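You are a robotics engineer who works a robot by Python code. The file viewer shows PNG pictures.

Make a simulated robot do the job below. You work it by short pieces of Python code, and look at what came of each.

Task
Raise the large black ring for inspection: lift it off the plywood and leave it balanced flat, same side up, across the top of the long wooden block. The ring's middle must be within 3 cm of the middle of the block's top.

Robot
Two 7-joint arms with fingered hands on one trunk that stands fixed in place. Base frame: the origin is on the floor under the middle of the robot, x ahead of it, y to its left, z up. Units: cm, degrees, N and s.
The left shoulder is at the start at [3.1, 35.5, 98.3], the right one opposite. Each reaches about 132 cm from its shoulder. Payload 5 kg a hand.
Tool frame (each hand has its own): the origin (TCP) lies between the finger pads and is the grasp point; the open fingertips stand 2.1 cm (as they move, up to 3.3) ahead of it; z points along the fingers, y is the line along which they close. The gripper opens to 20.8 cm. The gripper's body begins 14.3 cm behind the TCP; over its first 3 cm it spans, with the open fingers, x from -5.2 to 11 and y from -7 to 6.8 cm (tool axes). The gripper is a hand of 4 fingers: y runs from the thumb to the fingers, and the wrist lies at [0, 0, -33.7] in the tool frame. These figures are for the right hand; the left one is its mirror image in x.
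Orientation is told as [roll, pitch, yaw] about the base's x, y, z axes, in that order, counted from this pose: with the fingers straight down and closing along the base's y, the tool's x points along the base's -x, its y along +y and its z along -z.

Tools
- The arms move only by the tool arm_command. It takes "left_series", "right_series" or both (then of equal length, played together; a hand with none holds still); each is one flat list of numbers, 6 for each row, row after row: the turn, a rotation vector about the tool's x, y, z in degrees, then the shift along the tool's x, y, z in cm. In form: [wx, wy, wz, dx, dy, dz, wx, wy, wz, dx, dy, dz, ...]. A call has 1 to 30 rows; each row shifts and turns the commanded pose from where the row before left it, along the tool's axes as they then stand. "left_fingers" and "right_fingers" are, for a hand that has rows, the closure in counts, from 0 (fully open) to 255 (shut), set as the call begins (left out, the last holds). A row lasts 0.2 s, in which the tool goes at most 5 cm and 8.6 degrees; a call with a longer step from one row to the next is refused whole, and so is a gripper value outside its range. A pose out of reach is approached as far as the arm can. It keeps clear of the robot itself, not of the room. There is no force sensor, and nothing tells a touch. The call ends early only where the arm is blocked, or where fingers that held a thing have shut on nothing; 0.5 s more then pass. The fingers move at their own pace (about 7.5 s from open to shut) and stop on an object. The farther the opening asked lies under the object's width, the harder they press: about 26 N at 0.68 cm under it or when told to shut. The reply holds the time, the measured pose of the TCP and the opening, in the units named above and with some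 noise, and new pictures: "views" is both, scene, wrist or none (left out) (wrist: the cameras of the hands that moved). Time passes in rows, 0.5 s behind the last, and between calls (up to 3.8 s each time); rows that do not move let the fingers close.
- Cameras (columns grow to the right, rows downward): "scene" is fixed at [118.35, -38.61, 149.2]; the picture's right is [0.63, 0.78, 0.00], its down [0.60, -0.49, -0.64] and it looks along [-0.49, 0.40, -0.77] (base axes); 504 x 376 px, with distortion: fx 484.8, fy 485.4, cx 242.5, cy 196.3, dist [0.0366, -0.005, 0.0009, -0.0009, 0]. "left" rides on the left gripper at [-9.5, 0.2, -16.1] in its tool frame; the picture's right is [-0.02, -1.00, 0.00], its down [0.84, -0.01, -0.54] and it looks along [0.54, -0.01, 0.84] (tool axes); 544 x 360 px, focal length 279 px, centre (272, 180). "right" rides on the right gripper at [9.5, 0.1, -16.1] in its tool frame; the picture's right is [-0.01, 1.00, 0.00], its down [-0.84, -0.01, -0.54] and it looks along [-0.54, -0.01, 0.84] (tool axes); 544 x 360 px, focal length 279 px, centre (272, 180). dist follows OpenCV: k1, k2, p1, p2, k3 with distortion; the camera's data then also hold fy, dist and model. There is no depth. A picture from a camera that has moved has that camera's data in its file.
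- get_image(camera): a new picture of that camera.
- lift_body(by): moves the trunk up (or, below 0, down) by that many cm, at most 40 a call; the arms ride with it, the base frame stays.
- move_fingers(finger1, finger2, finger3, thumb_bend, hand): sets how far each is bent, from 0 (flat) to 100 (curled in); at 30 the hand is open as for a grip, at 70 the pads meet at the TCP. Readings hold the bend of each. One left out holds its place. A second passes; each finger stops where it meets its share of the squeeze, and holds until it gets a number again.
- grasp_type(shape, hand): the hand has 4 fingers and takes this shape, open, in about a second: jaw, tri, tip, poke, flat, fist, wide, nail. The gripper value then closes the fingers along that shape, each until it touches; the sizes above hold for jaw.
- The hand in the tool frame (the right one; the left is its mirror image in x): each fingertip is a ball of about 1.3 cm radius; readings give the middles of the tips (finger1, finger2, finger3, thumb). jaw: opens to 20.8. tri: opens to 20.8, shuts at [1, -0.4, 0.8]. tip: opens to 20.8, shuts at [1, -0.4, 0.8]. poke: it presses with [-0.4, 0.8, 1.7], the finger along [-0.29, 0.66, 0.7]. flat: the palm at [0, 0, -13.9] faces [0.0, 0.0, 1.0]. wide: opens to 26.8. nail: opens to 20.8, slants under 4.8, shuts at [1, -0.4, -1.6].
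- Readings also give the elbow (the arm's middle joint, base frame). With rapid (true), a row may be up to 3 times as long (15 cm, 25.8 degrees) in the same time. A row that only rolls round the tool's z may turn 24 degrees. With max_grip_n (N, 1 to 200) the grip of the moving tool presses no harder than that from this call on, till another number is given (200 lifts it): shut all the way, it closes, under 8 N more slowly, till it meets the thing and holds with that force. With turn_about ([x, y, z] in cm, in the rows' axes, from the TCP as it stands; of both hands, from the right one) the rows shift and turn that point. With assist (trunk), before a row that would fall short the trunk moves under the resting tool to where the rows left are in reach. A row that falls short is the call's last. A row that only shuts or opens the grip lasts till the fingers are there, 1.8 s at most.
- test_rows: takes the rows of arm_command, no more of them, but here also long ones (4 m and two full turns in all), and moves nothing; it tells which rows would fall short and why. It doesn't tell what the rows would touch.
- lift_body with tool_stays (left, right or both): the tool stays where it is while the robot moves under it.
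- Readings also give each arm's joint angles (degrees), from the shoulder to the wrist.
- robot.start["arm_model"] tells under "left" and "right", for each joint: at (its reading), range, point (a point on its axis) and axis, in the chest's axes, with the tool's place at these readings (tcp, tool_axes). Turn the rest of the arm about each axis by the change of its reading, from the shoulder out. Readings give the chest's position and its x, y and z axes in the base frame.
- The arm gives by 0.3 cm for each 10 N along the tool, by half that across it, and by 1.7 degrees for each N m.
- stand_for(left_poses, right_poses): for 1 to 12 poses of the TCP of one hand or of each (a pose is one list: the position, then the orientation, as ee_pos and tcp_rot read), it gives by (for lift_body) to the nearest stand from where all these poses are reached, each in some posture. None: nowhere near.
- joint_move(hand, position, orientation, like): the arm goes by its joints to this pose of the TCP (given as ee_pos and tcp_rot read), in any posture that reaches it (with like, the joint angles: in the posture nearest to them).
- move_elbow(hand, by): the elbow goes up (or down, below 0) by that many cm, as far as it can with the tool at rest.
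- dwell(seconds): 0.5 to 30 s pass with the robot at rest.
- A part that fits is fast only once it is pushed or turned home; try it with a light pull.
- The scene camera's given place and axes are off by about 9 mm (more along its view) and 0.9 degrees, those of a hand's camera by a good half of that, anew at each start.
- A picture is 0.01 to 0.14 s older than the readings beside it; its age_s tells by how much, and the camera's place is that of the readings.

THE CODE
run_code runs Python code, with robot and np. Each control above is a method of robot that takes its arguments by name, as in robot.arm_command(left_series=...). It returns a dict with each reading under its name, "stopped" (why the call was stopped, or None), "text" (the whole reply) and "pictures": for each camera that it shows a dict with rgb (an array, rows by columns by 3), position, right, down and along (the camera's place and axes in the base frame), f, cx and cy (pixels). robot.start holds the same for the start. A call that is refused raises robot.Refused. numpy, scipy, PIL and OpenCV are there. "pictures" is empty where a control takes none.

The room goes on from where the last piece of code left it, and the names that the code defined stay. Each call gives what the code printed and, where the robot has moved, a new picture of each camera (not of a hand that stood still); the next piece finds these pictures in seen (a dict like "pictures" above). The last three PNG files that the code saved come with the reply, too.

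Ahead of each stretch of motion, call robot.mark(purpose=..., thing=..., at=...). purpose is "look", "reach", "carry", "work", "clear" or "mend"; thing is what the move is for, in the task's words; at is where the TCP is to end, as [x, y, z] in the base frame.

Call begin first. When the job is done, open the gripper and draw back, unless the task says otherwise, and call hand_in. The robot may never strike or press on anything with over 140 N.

Request:
begin()

```text
The code runs in /workdir/runs/start0.
time: 0.0
left_ee_pos: [68.52, 21.19, 97.52]
left_tcp_rot: [0.0, 0.1, 0.0]
left_finger_gap: 20.79
left_shape: jaw
left_bend: [30.0, 30.0, 30.0, 30.0]
left_fingertips: [[-2.91, 11.71, 0.83], [2.91, 11.67, 0.85], [2.98, -11.62, 0.78], [-2.93, -11.68, 0.77]]
left_joint angles: [112.5, 31.3, -80.3, 89.9, -71.9, 109.5, -26.8]
left_elbow: [45.52, 58.8, 114.51]
right_ee_pos: [71.1, -31.62, 102.05]
right_tcp_rot: [0.0, 0.0, 0.0]
right_finger_gap: 20.8
right_shape: jaw
right_bend: [30.0, 30.0, 30.0, 30.0]
right_fingertips: [[2.9, 11.56, 0.93], [-2.95, 11.63, 0.87], [-2.97, -11.59, 0.94], [2.92, -11.71, 0.75]]
right_joint angles: [123.2, 37.1, -92.9, 83.9, -66.6, 107.8, 139.9]
right_elbow: [40.15, -63.51, 119.89]
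trunk travel left (down, up): [-36.1, 26.0]
chest position: [1.15, 0.08, 98.25]
chest axes: [[0.9991, 0.0, -0.0423], [0.0, 1.0, 0.0], [0.0423, 0.0, 0.9991]]
at 0 s; pictures: scene, right, left
```

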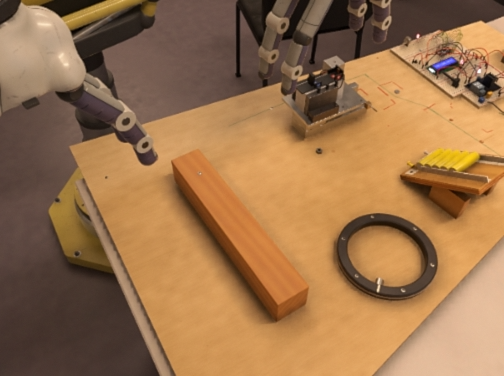

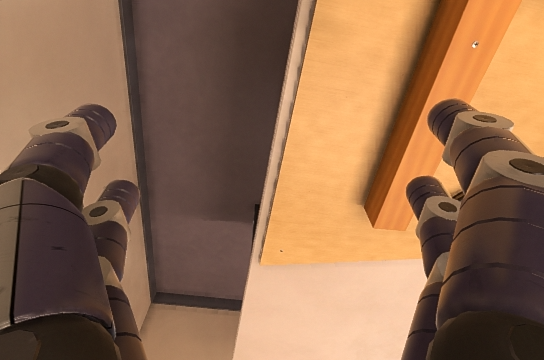

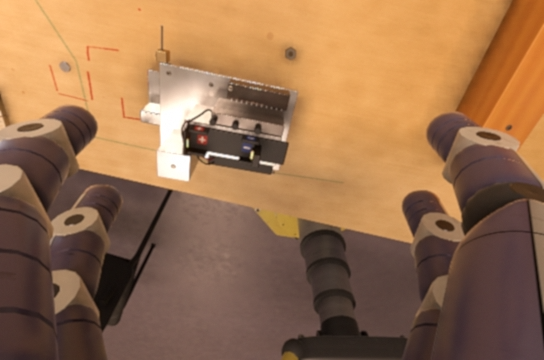

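```python
import cv2, numpy as np
from PIL import Image
S=robot.start
print(S.keys())
P=S['pictures']
for k,v in P.items():
    print(k,{a:(b if a!='rgb' else b.shape) for a,b in v.items()})
print(S['arm_model'])
def big(im,name,s=3,crop=None):
    if crop: im=im[crop[1]:crop[3],crop[0]:crop[2]]
    Image.fromarray(cv2.resize(im,None,fx=s,fy=s,interpolation=cv2.INTER_CUBIC)).save(name)
big(P['scene']['rgb'],'a.png',3)
big(P['scene']['rgb'],'b.png',8,(325,200,450,315))
big(P['right']['rgb'],'c.png',3)
```

```text
dict_keys(['stopped', 'text', 'time', 'left_ee_pos', 'left_tcp_rot', 'left_finger_gap', 'left_shape', 'left_bend', 'left_fingertips', 'left_joint angles', 'left_elbow', 'right_ee_pos', 'right_tcp_rot', 'right_finger_gap', 'right_shape', 'right_bend', 'right_fingertips', 'right_joint angles', 'right_elbow', 'trunk travel left (down, up)', 'chest position', 'chest axes', 'pictures', 'arm_model'])
scene {'position': array([118.35, -38.61, 149.2 ]), 'right': array([0.6308, 0.776 , 0.    ]), 'down': array([ 0.5978, -0.486 , -0.6375]), 'along': array([-0.4947,  0.4021, -0.7705]), 'f': 484.8, 'cx': 242.5, 'cy': 196.3, 'fy': 485.4, 'dist': array([ 0.0366, -0.005 ,  0.0009, -0.0009,  0.    ]), 'model': 'radial', 'age_s': 0.041, 'rgb': (376, 504, 3)}
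right {'position': array([ 61.62, -31.45, 118.12]), 'right': array([1.510e-02, 9.999e-01, 6.000e-04]), 'down': array([ 0.8423, -0.0131,  0.5387]), 'along': array([ 0.5387, -0.0076, -0.8424]), 'f': 279.1, 'cx': 272.0, 'cy': 180.0, 'age_s': 0.048, 'rgb': (360, 544, 3)}
left {'position': array([ 77.89,  21.58, 113.42]), 'right': array([ 1.600e-02, -9.999e-01, -4.000e-04]), 'down': array([-0.8426, -0.0137,  0.5385]), 'along': array([-0.5384, -0.0083, -0.8427]), 'f': 279.1, 'cx': 272.0, 'cy': 180.0, 'age_s': 0.046, 'rgb': (360, 544, 3)}
{'left': {'at': [112.46, 31.29, -80.31, 89.88, -71.94, 109.51, -26.77], 'range': [[-66.0, 170.0], [-23.0, 147.0], [-147.0, 147.0], [2.0, 144.0], [-164.0, 164.0], [-115.0, 115.0], [-172.0, 172.0]], 'point': [[2.0, 26.86, 0.0], [2.0, 35.53, 0.0], [14.08, 43.47, 4.99], [43.77, 58.87, 17.94], [52.88, 48.14, 24.45], [66.01, 21.23, 35.7], [66.24, 21.23, 30.21]], 'axis': [[0.0, -1.0, 0.0], [-0.382, 0.0, 0.9241], [-0.7897, -0.5194, -0.3265], [0.4574, -0.1439, -0.8775], [-0.4104, 0.8413, -0.3519], [0.8918, 0.4508, 0.0377], [-0.0424, 0.0002, 0.9991]], 'slides': [False, False, False, False, False, False, False], 'tcp': [67.43, 21.22, 2.02], 'tool_axes': [[-0.9991, -0.0005, -0.0424], [-0.0005, 1.0, -0.0003], [0.0424, -0.0002, -0.9991]]}, 'right': {'at': [123.19, 37.08, -92.89, 83.89, -66.62, 107.83, 139.92], 'range': [[-66.0, 170.0], [-23.0, 147.0], [-147.0, 147.0], [2.0, 144.0], [-164.0, 164.0], [-115.0, 115.0], [-172.0, 172.0]], 'point': [[2.0, -26.86, 0.0], [2.0, -35.53, 0.0], [12.21, -44.75, 6.67], [38.0, -63.3, 23.32], [49.29, -54.88, 29.82], [68.47, -31.6, 40.45], [68.7, -31.59, 34.95]], 'axis': [[0.0, -1.0, 0.0], [0.5473, 0.0, -0.8369], [0.6677, -0.6029, 0.4366], [-0.5212, 0.0403, 0.8525], [0.5997, 0.728, 0.3322], [-0.7642, 0.6442, -0.0321], [0.0423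, 0.0004, -0.9991]], 'slides': [False, False, False, False, False, False, False], 'tcp': [69.9, -31.58, 6.76], 'tool_axes': [[-0.9991, 0.0003, -0.0423], [0.0003, 1.0, 0.0004], [0.0423, 0.0004, -0.9991]]}}
at 0 s; pictures: a.png, b.png, c.png
```

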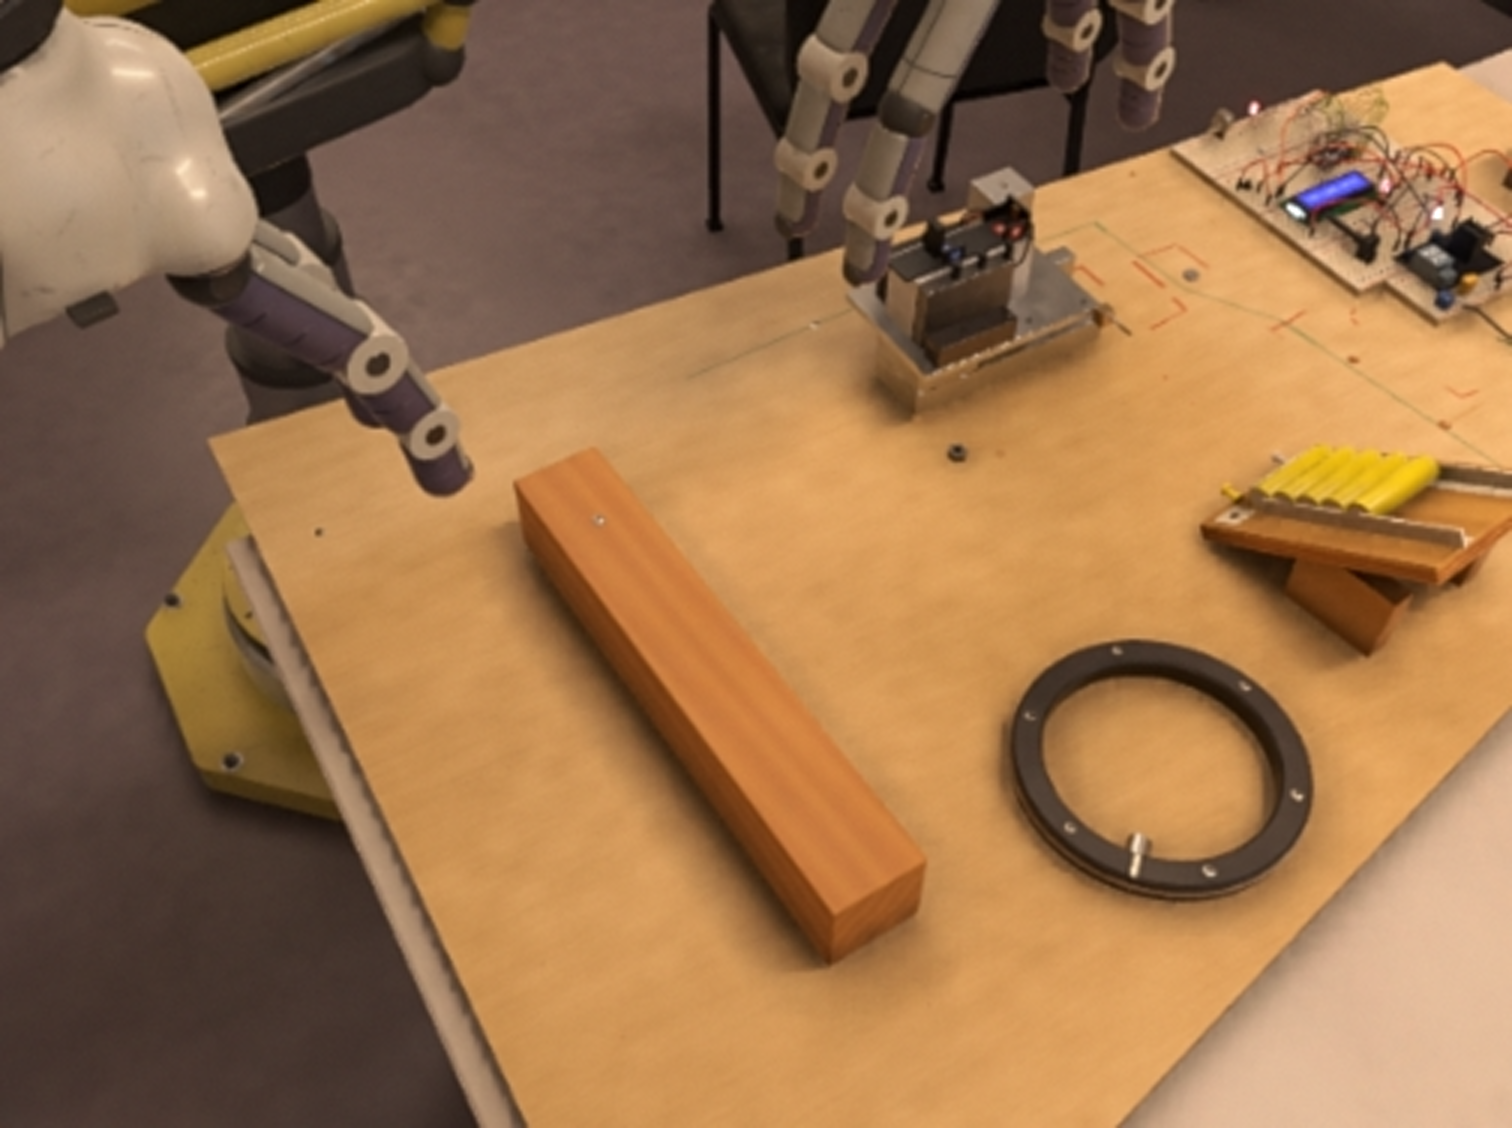

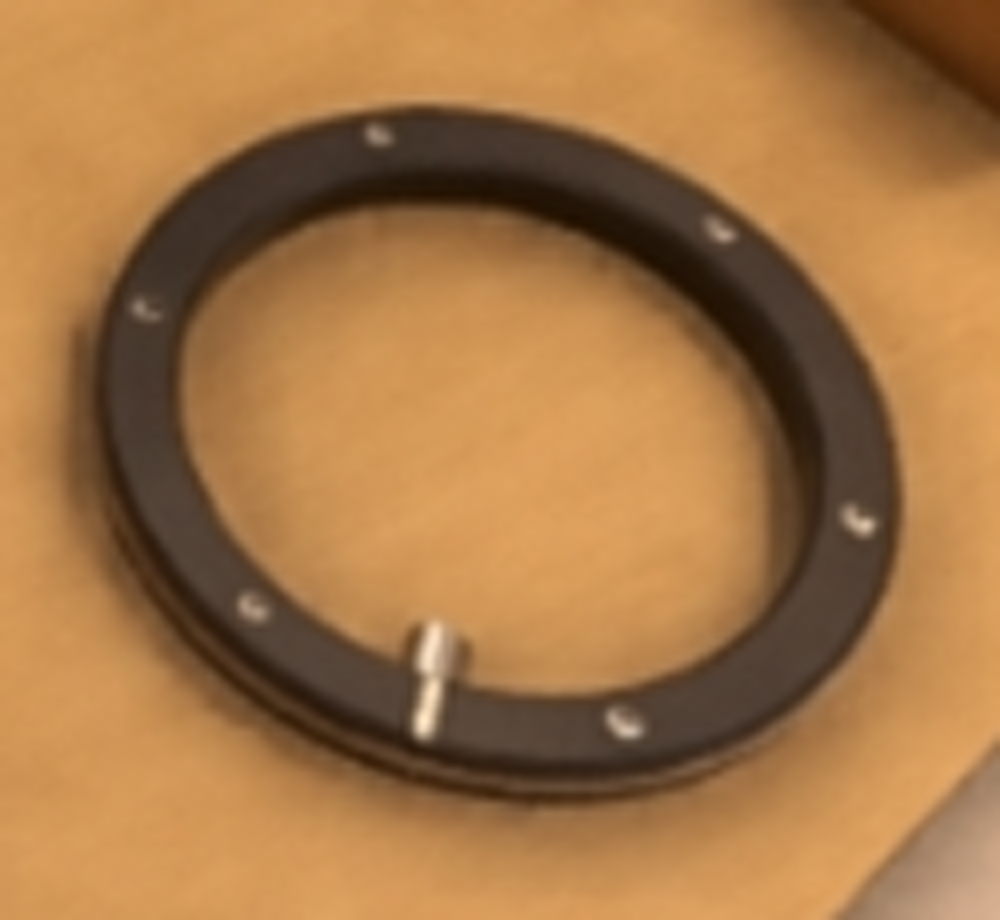

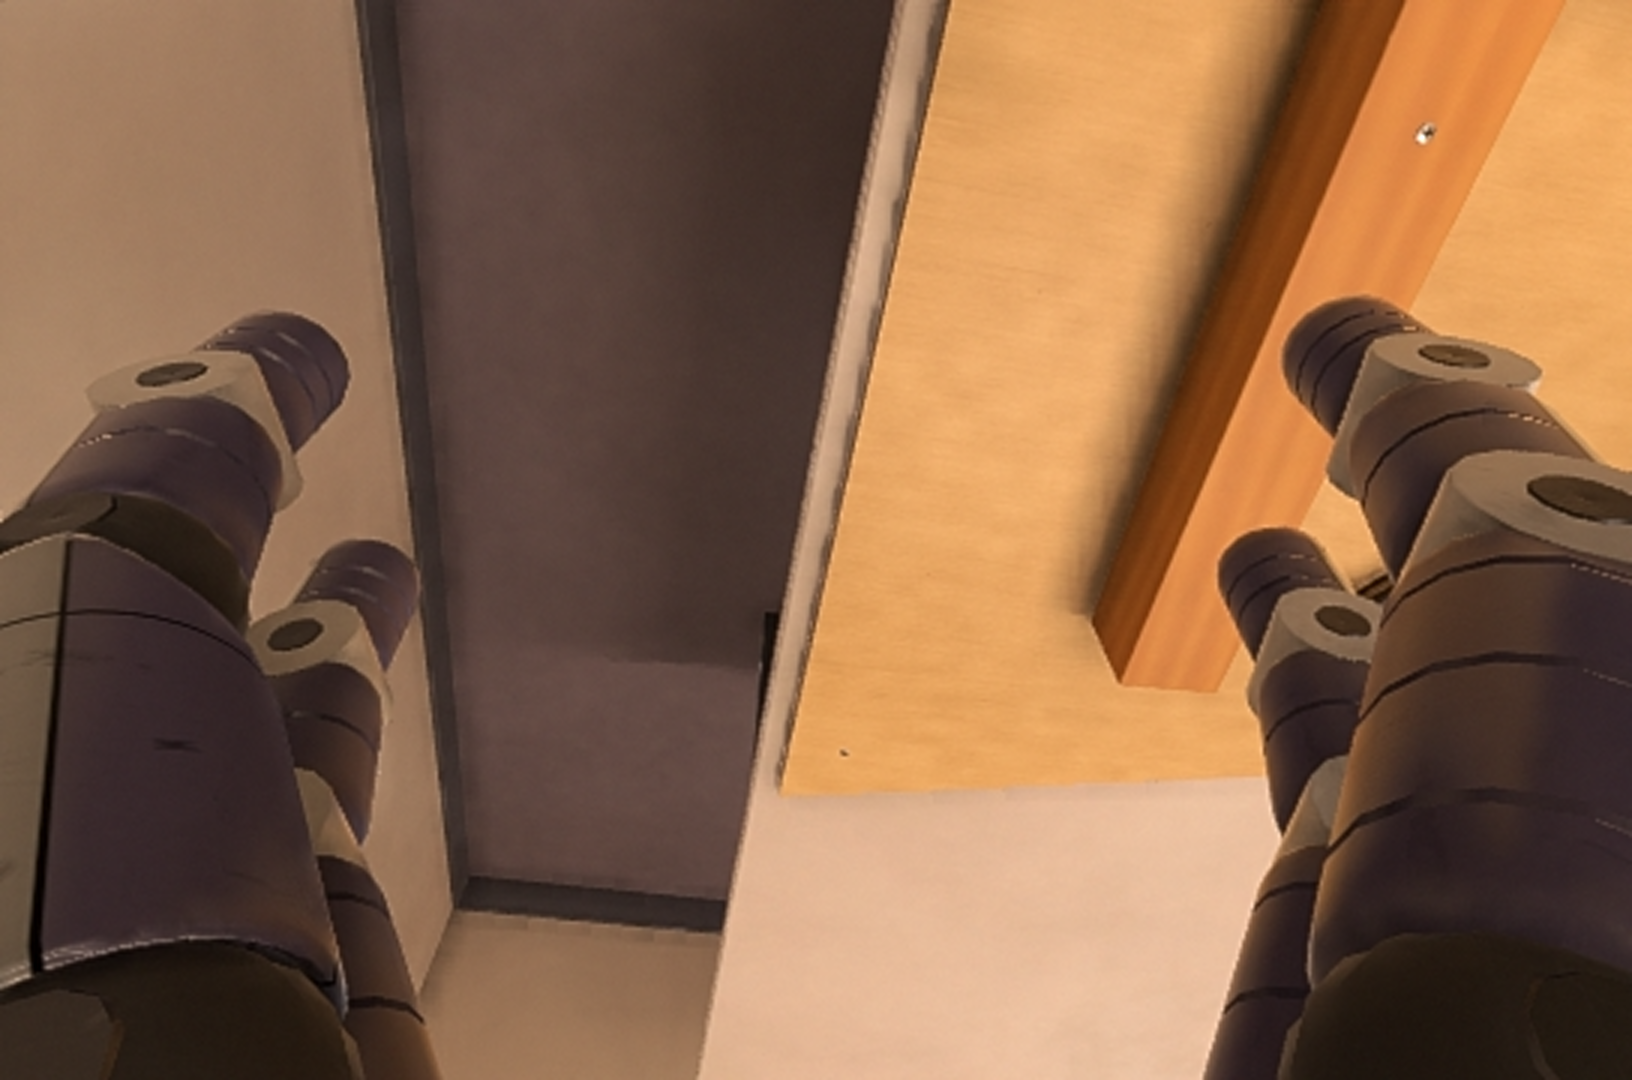

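```python
def ray(c,u,v):
    if 'dist' in c:
        K=np.array([[c['f'],0,c['cx']],[0,c.get('fy',c['f']),c['cy']],[0,0,1.]])
        x,y=cv2.undistortPoints(np.array([[[u,v]]],float),K,np.array(c['dist']))[0,0]
    else:
        x,y=(u-c['cx'])/c['f'],(v-c['cy'])/c['f']
    d=x*np.array(c['right'])+y*np.array(c['down'])+np.array(c['along'])
    return np.array(c['position'],float),d/np.linalg.norm(d)
def onz(c,u,v,z):
    o,d=ray(c,u,v); return o+d*(z-o[2])/d[2]
def tri(*obs):
    A=np.zeros((3,3));b=np.zeros(3);rs=[ray(*o) for o in obs]
    for o,d in rs:
        M=np.eye(3)-np.outer(d,d);A+=M;b+=M@o
    p=np.linalg.solve(A,b)
    return p.round(2),[round(float(np.linalg.norm(np.cross(p-o,d))),2) for o,d in rs]
def proj(c,p):
    p=np.atleast_2d(p)-np.array(c['position'])
    q=np.stack([p@c['right'],p@c['down'],p@c['along']],1)
    K=np.array([[c['f'],0,c['cx']],[0,c.get('fy',c['f']),c['cy']],[0,0,1.]])
    return cv2.projectPoints(q,np.zeros(3),np.zeros(3),K,np.array(c.get('dist',np.zeros(5))))[0][:,0]
e=lambda X,Y,s=3,o=(0,0):((X+.5)/s-.5+o[0],(Y+.5)/s-.5+o[1])
sc,rc,lc=P['scene'],P['right'],P['left']
print('screw',tri((sc,*e(600,520)),(rc,*e(1425,133))),tri((sc,*e(600,520)),(lc,509,127)),tri((rc,*e(1425,133)),(lc,509,127)))
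print('top -y',tri((sc,*e(835,912)),(rc,*e(1122,685))))
print('bot -y',tri((sc,*e(829,964)),(rc,*e(1091,620))))
print('top +y',tri((sc,*e(925,860)),(rc,*e(1217,692))))
print('nut',tri((sc,*e(957,453)),(lc,290.5,53)))
print('washer',tri((sc,*e(1190,274)),(lc,65.5,66.5)))
big(P['left']['rgb'],'c.png',3)
big(P['scene']['rgb'],'b.png',6,(155,135,325,335))
```

```text
screw (array([66.11, -6.92, 81.96]), [0.68, 0.68]) (array([66.  , -6.4 , 82.42]), [0.07, 0.07]) (array([65.92, -7.32, 81.54]), [0.34, 0.34])
top -y (array([ 95.12, -13.48,  81.92]), [0.78, 0.78])
bot -y (array([ 95.07, -13.53,  75.89]), [0.87, 0.87])
top +y (array([95.86, -7.8 , 81.81]), [0.73, 0.73])
nut (array([72.63, 19.23, 77.1 ]), [0.13, 0.13])
washer (array([70.94, 45.74, 78.42]), [0.17, 0.17])
at 0 s; pictures: c.png, b.png
```

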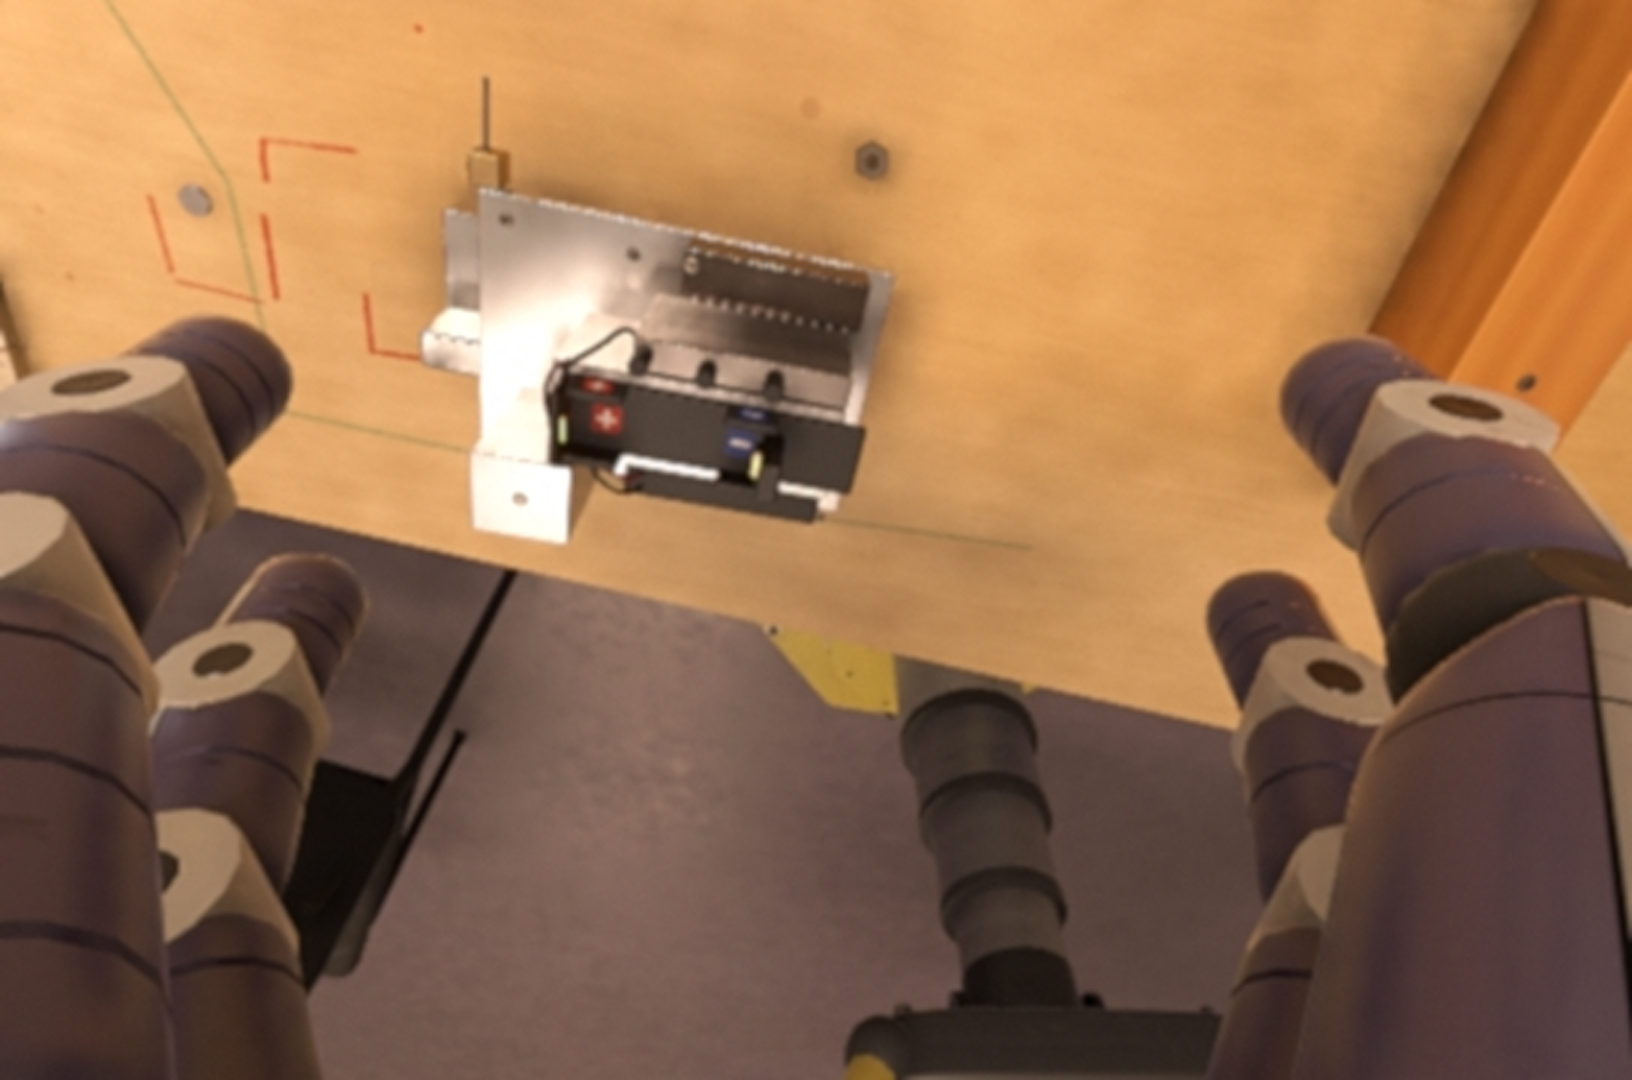

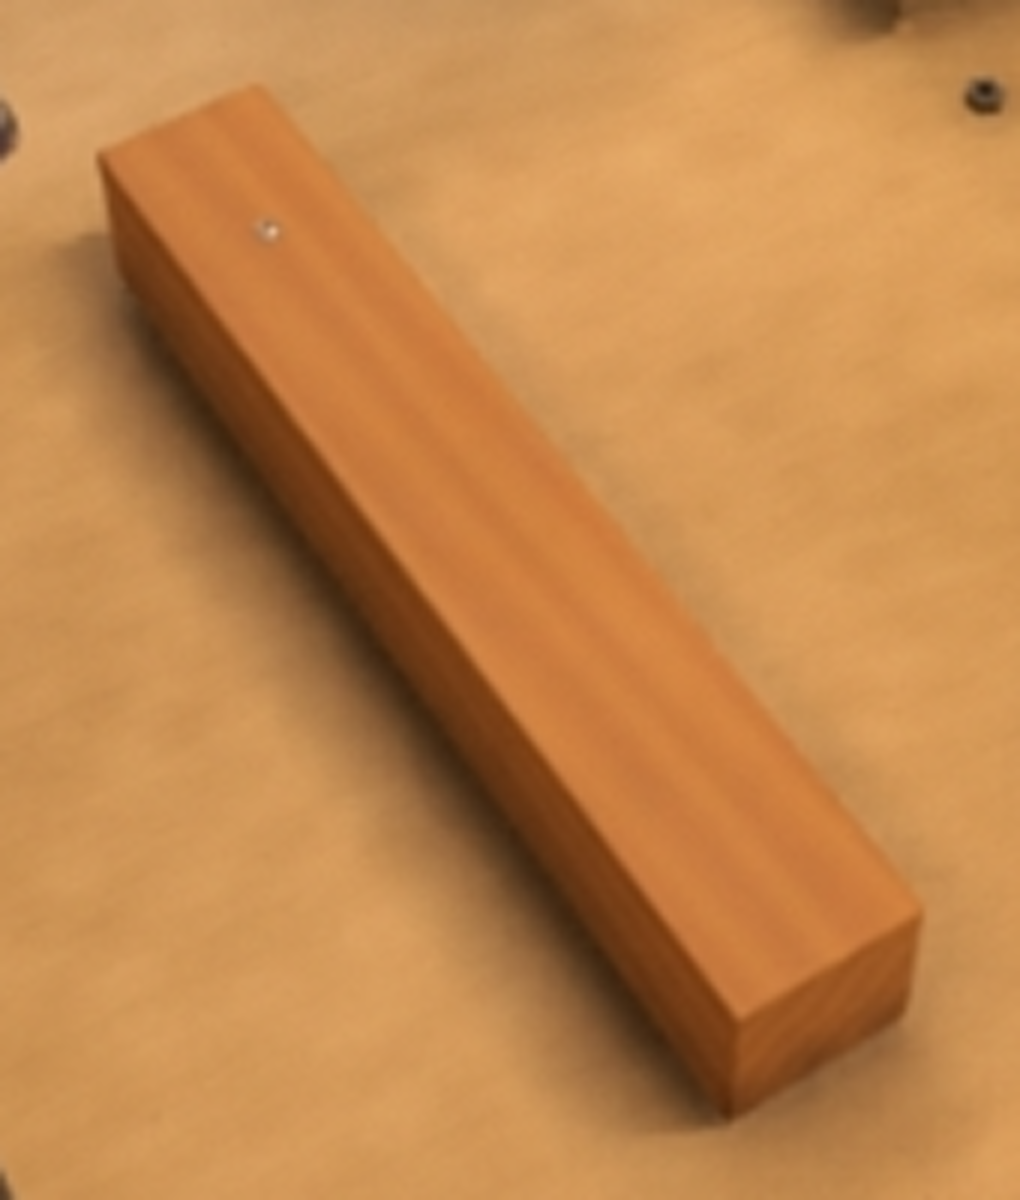

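```python
from scipy.optimize import least_squares
def circ(pts):
    pts=np.array(pts)[:,:2]
    r=least_squares(lambda p:np.linalg.norm(pts-p[:2],axis=1)-p[2],[*pts.mean(0),8]);return r.x.round(2),np.abs(r.fun).max().round(2)
e8=lambda X,Y:e(X,Y,8,(325,200))
e6=lambda X,Y:e(X,Y,6,(155,135))
scr=[(378,133),(719,228),(858,518),(624,720),(253,604),(146,306)]
outer=[(420,104),(560,122),(700,190),(830,320),(900,490),(850,650),(740,735),(570,772),(350,725),(170,570),(100,390),(150,240),(270,142)]
inner=[(180,380),(230,540),(350,648),(540,694),(700,660),(790,570),(825,470),(760,320),(620,212),(450,172),(290,205)]
for z in (77,78,79):
    print(z,'screws',circ([onz(sc,*e8(*p),z) for p in scr]),'outer',circ([onz(sc,*e8(*p),z) for p in outer]),'inner',circ([onz(sc,*e8(*p),z) for p in inner]))
print([onz(sc,*e8(*p),78).round(1) for p in scr])
print('pin',onz(sc,*e8(424,738),78))
B=np.array([onz(sc,*e6(*p),82) for p in [(98,154),(258,84),(922,910),(738,1020)]]);print(B,B.mean(0))
print(onz(sc,*e(1369,655),76),onz(sc,*e(1285,595),76),onz(sc,*e(1203,530),82),onz(sc,*e(1440,575),84))
ims=[robot.get_image(camera='scene')['pictures']['scene']['rgb'].astype(float) for i in range(8)]
avg=np.mean(ims,0)
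big((255*(avg/255)**0.6).astype(np.uint8),'b.png',10,(325,200,450,315))
```

```text
77 screws (array([97.64, 10.92,  7.77]), np.float64(0.04)) outer (array([97.8 , 10.73,  8.58]), np.float64(0.18)) inner (array([97.82, 10.7 ,  6.87]), np.float64(0.17))
78 screws (array([97.93, 10.23,  7.66]), np.float64(0.04)) outer (array([98.08, 10.04,  8.46]), np.float64(0.18)) inner (array([98.1 , 10.02,  6.77]), np.float64(0.17))
79 screws (array([98.22,  9.54,  7.55]), np.float64(0.04)) outer (array([98.37,  9.36,  8.34]), np.float64(0.18)) inner (array([98.39,  9.33,  6.68]), np.float64(0.17))
[array([91.3, 14. , 78. ]), array([97.9, 17.9, 78. ]), array([104.6,  14.1,  78. ]), array([104.5,   6.4,  78. ]), array([97.9,  2.5, 78. ]), array([91.3,  6.4, 78. ])]
pin [102.24709886   2.92380315  78.        ]
[[ 59.61588756  -8.52824219  82.        ]
 [ 60.26645339  -2.72353349  82.        ]
 [ 95.75056402  -7.04283329  82.        ]
 [ 95.06800311 -12.82935045  82.        ]] [77.67522702 -7.78098986 82.        ]
[100.74941378  27.40937648  76.        ] [94.44370174 27.34368302 76.        ] [89.99390554 22.28879958 82.        ] [101.75220579  28.31581467  84.        ]
at 0 s; pictures: b.png
```

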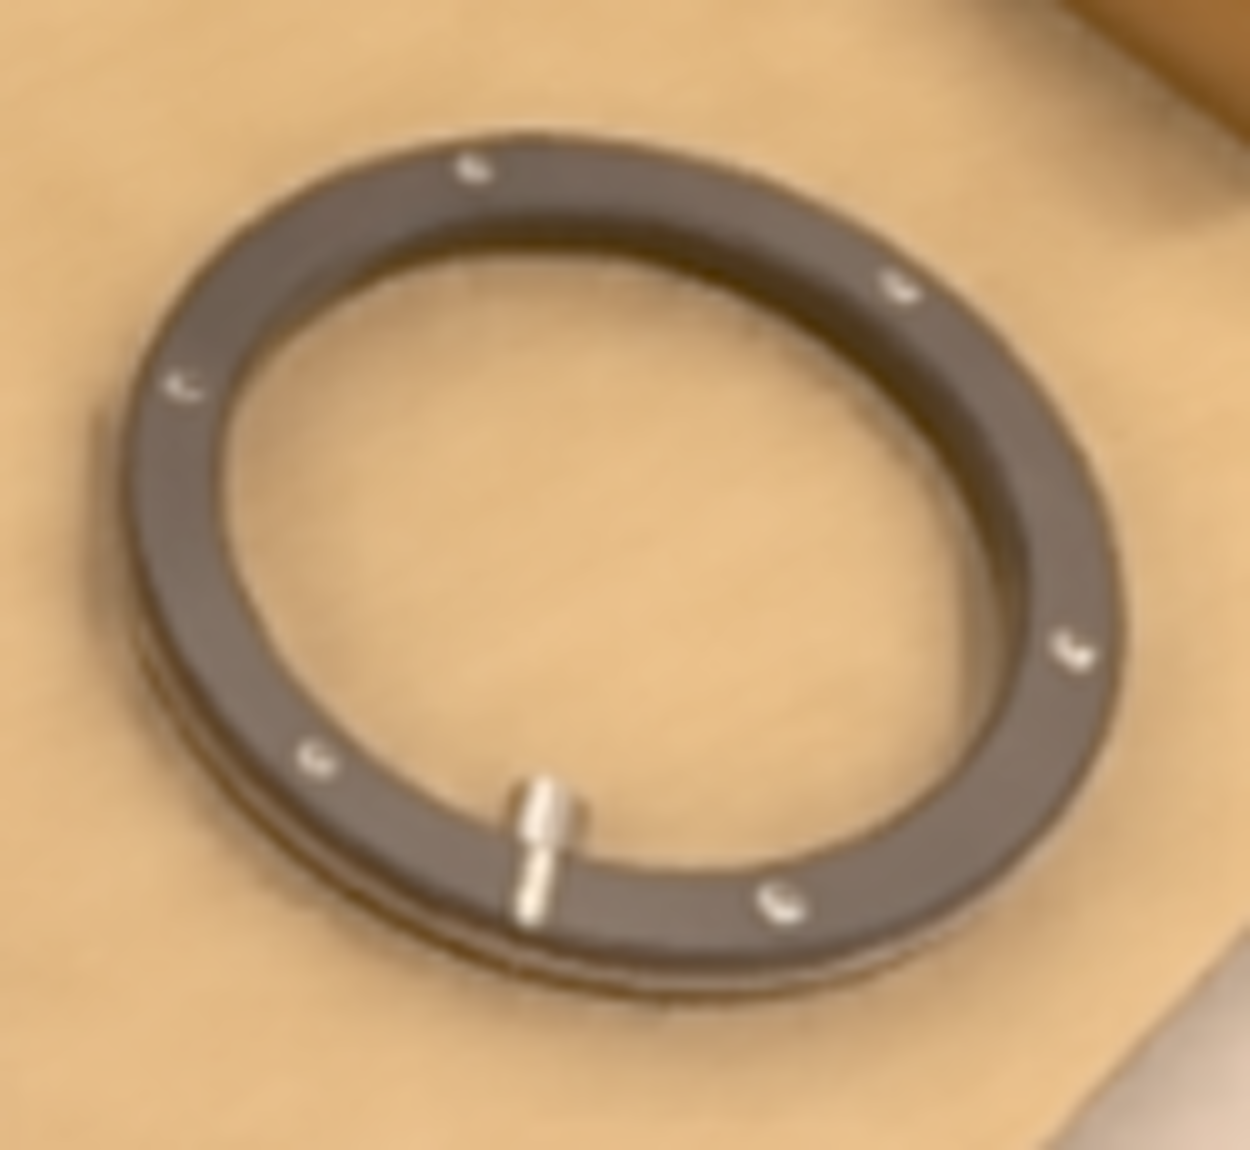

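```python
from scipy.spatial.transform import Rotation as Rot, Slerp
R0=np.diag([-1.,1,-1])
def RR(rpy): return Rot.from_euler('xyz',rpy,degrees=True).as_matrix()@R0
def row(p0,Ra,p1,Rb):
    return [*Rot.from_matrix(Ra.T@Rb).as_rotvec(degrees=True),*(Ra.T@(np.array(p1,float)-p0))]
for h in ('left','right'):
    for yaw in (0,-20,-45):
        try:
            r=robot.stand_for(**{h+'_poses':[[98,10,88,0,0,yaw],[98,10,79,0,0,yaw],[77.7,-7.8,85,0,0,yaw]]});print(h,yaw,r['text'])
        except Exception as ex: print(h,ex)
    r=robot.test_rows(**{h+'_series':[float(x) for x in row(S[h+'_ee_pos'],RR(S[h+'_tcp_rot']),[98,10,88],RR([0,0,-15]))+[0,0,0,0,0,9]]});print(r['text'])
```

```text
left 0 by: None
left -20 by: None
left -45 by: None
left hand would fall short: row 1, 2 (row 1: the arm is stretched; short by 3.2 cm and 1.0 degrees; no clear posture reaches the last pose from here; it does with the tool turned by [-4.0, -14.0, 0.0] degrees about the base axes; with assist the robot looks for a place from which the rows are in reach)
left fingertips at the last pose, as now bent (base frame): [[103.9, 20.6, 78.3], [98.3, 22.1, 78.2], [92.2, -0.5, 78.2], [97.8, -2.0, 78.3]]
right 0 by: None
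right -20 by: None
right -45 by: None
right hand would fall short: row 1, 2 (row 1: the arm is stretched; short by 13.8 cm and 4.0 degrees; no clear posture reaches the last pose from here; it does with the tool turned by [15.0, -26.0, 0.0] degrees about the base axes; with assist the robot looks for a place from which the rows are in reach)
right fingertips at the last pose, as now bent (base frame): [[98.3, 22.0, 78.2], [103.9, 20.5, 78.2], [97.9, -1.9, 78.2], [92.3, -0.5, 78.3]]
at 0 s; pictures: scene
```

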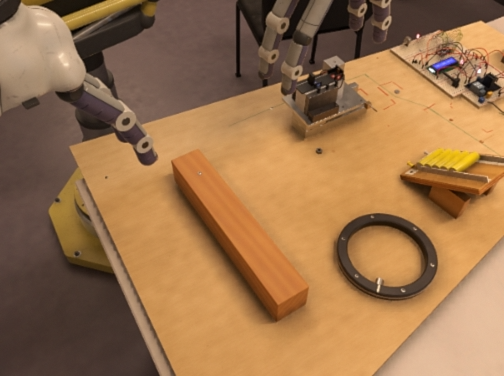

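```python
def rpy_of(R): return [float(x) for x in Rot.from_matrix(R@R0.T).as_euler('xyz',degrees=True)]
for yaw in (-15,):
  for pit in (0,-2,-4,-6,-8,-10,-14):
    for x in (98,97,96):
        a=robot.stand_for(left_poses=[[x,10,79,0,pit,yaw]])['text']
        r=robot.test_rows(left_series=[float(v) for v in row(S['left_ee_pos'],RR(S['left_tcp_rot']),[x,10,79],RR([0,pit,yaw]))])
        print(yaw,pit,x,a,'|',r['text'].split('\n')[0][:230])
```

```text
-15 0 98 by: None | left hand would fall short: row 1 (row 1: the arm is stretched; short by 1.3 cm and 0.0 degrees; no clear posture reaches the last pose from here; it does with the tool turned by [-4.0, -14.0, 0.0] degrees about the base axes; wit
-15 0 97 by: None | every row is in reach
-15 0 96 by: None | every row is in reach
-15 -2 98 by: None | every row is in reach
-15 -2 97 by: None | every row is in reach
-15 -2 96 by: None | every row is in reach
-15 -4 98 by: None | every row is in reach
-15 -4 97 by: None | every row is in reach
-15 -4 96 by: None | every row is in reach
-15 -6 98 by: None | every row is in reach
-15 -6 97 by: None | every row is in reach
-15 -6 96 by: None | every row is in reach
-15 -8 98 by: None | every row is in reach
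-15 -8 97 by: None | every row is in reach
-15 -8 96 by: 0.0 | every row is in reach
-15 -10 98 by: 10.0 | every row is in reach
-15 -10 97 by: 0.0 | every row is in reach
-15 -10 96 by: 0.0 | every row is in reach
-15 -14 98 by: 0.0 | every row is in reach
-15 -14 97 by: 0.0 | every row is in reach
-15 -14 96 by: 0.0 | every row is in reach
at 0 s; pictures: scene
```

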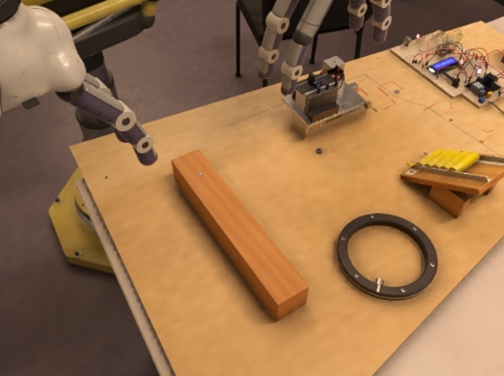

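```python
from scipy.special import comb
cmd={'p':np.array(S['left_ee_pos'],float),'R':RR([0,0,0])}
def plan(ctrl,rpy,n,start=None):
    st=start or cmd
    C=np.array([st['p'],*ctrl],float);k=len(C)-1
    sl=Slerp([0,1],Rot.from_matrix([st['R'],RR(rpy) if np.ndim(rpy)==1 else rpy]))
    rows=[];p,R=st['p'],st['R']
    for i in range(1,n+1):
        t=i/n;s=t*t*(3-2*t)
        q=sum(comb(k,j)*s**j*(1-s)**(k-j)*C[j] for j in range(k+1));Q=sl(min(s,1)).as_matrix()
        rows+=row(p,R,q,Q);p,R=q,Q
    return [float(x) for x in rows],{'p':p,'R':R}
def go(ctrl,rpy,n,**kw):
    rows,end=plan(ctrl,rpy,n)
    t=robot.test_rows(left_series=rows)['text']
    if 'every row is in reach' not in t: print(t);return None
    r=robot.arm_command(left_series=rows,**kw);cmd.update(end)
    print('stopped',r['stopped']);print('\n'.join(l for l in r['text'].split('\n') if not l.startswith('right')));return r
def tips(r): return (np.array(r['left_ee_pos'])+np.array(r['left_fingertips'])@RR(r['left_tcp_rot']).T).round(2)
robot.mark(purpose='reach',thing='large black ring',at=[97,10.2,87])
r1=go([[80,13,97.5],[95,10.4,95],[97,10.2,87]],[0,-6,-15],16,left_fingers=16)
print(tips(r1))
```

```text
stopped None
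time: 3.6
left_ee_pos: [96.96, 10.31, 87.03]
left_tcp_rot: [-0.2, -5.9, -14.7]
left_finger_gap: 19.21
left_shape: jaw
left_bend: [33.0, 33.0, 33.0, 33.0]
left_fingertips: [[-2.95, 10.98, 0.91], [2.87, 10.95, 0.88], [2.93, -10.97, 0.8], [-2.92, -10.97, 0.84]]
left_joint angles: [107.6, 0.3, -95.2, 31.0, -79.2, 94.8, -73.8]
left_elbow: [52.22, 32.32, 111.31]
left joints allow a turn about the tool's z of: [90.0, -250.0]
trunk travel left (down, up): [-36.1, 26.0]
chest position: [1.14, 0.09, 98.25]
chest axes: [[0.9991, 0.0001, -0.0422], [-0.0001, 1.0, -0.0001], [0.0422, 0.0001, 0.9991]]
[[102.68  20.16  86.39]
 [ 97.07  21.6   85.82]
 [ 91.43   0.42  85.97]
 [ 97.06  -1.06  86.53]]
at 4 s; pictures: scene, left
```

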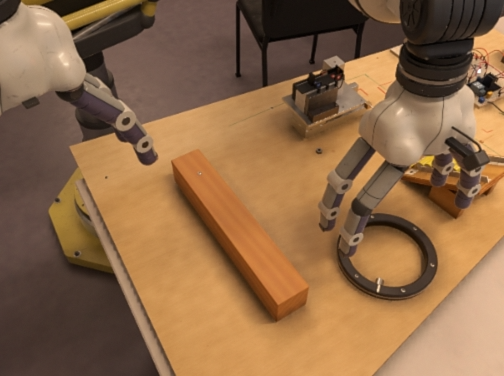

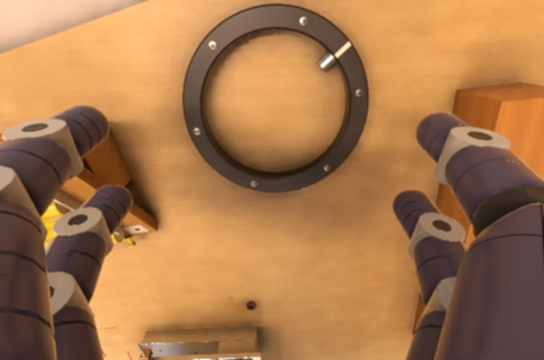

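```python
l2=seen['left'];s2=seen['scene']
print({a:b for a,b in l2.items() if a!='rgb'})
def avgim(cam,n=6):
    ps=[robot.get_image(camera=cam)['pictures'][cam] for i in range(n)]
    c=dict(ps[0]);c['rgb']=np.mean([p['rgb'] for p in ps],0).astype(np.uint8)
    for k in ('position','right','down','along'): c[k]=np.mean([p[k] for p in ps],0)
    return c
l2=avgim('left');s2=avgim('scene')
print({a:b for a,b in l2.items() if a!='rgb'})
big(l2['rgb'],'a.png',3)
big(l2['rgb'],'b.png',6,(170,0,380,200))
big(s2['rgb'],'c.png',6,(290,130,504,310))
```

```text
{'position': array([104.37,   8.65, 103.89]), 'right': array([-0.2415, -0.9703,  0.0062]), 'down': array([-0.8653,  0.2183,  0.4513]), 'along': array([-0.4393,  0.1036, -0.8923]), 'f': 279.1, 'cx': 272.0, 'cy': 180.0, 'age_s': 0.04}
{'position': array([104.37,   8.65, 103.89]), 'right': array([-0.2415, -0.9703,  0.0062]), 'down': array([-0.8653,  0.2183,  0.4513]), 'along': array([-0.4393,  0.1036, -0.8923]), 'f': 279.1, 'cx': 272.0, 'cy': 180.0, 'age_s': 0.04}
at 4 s; pictures: a.png, b.png, c.png
```

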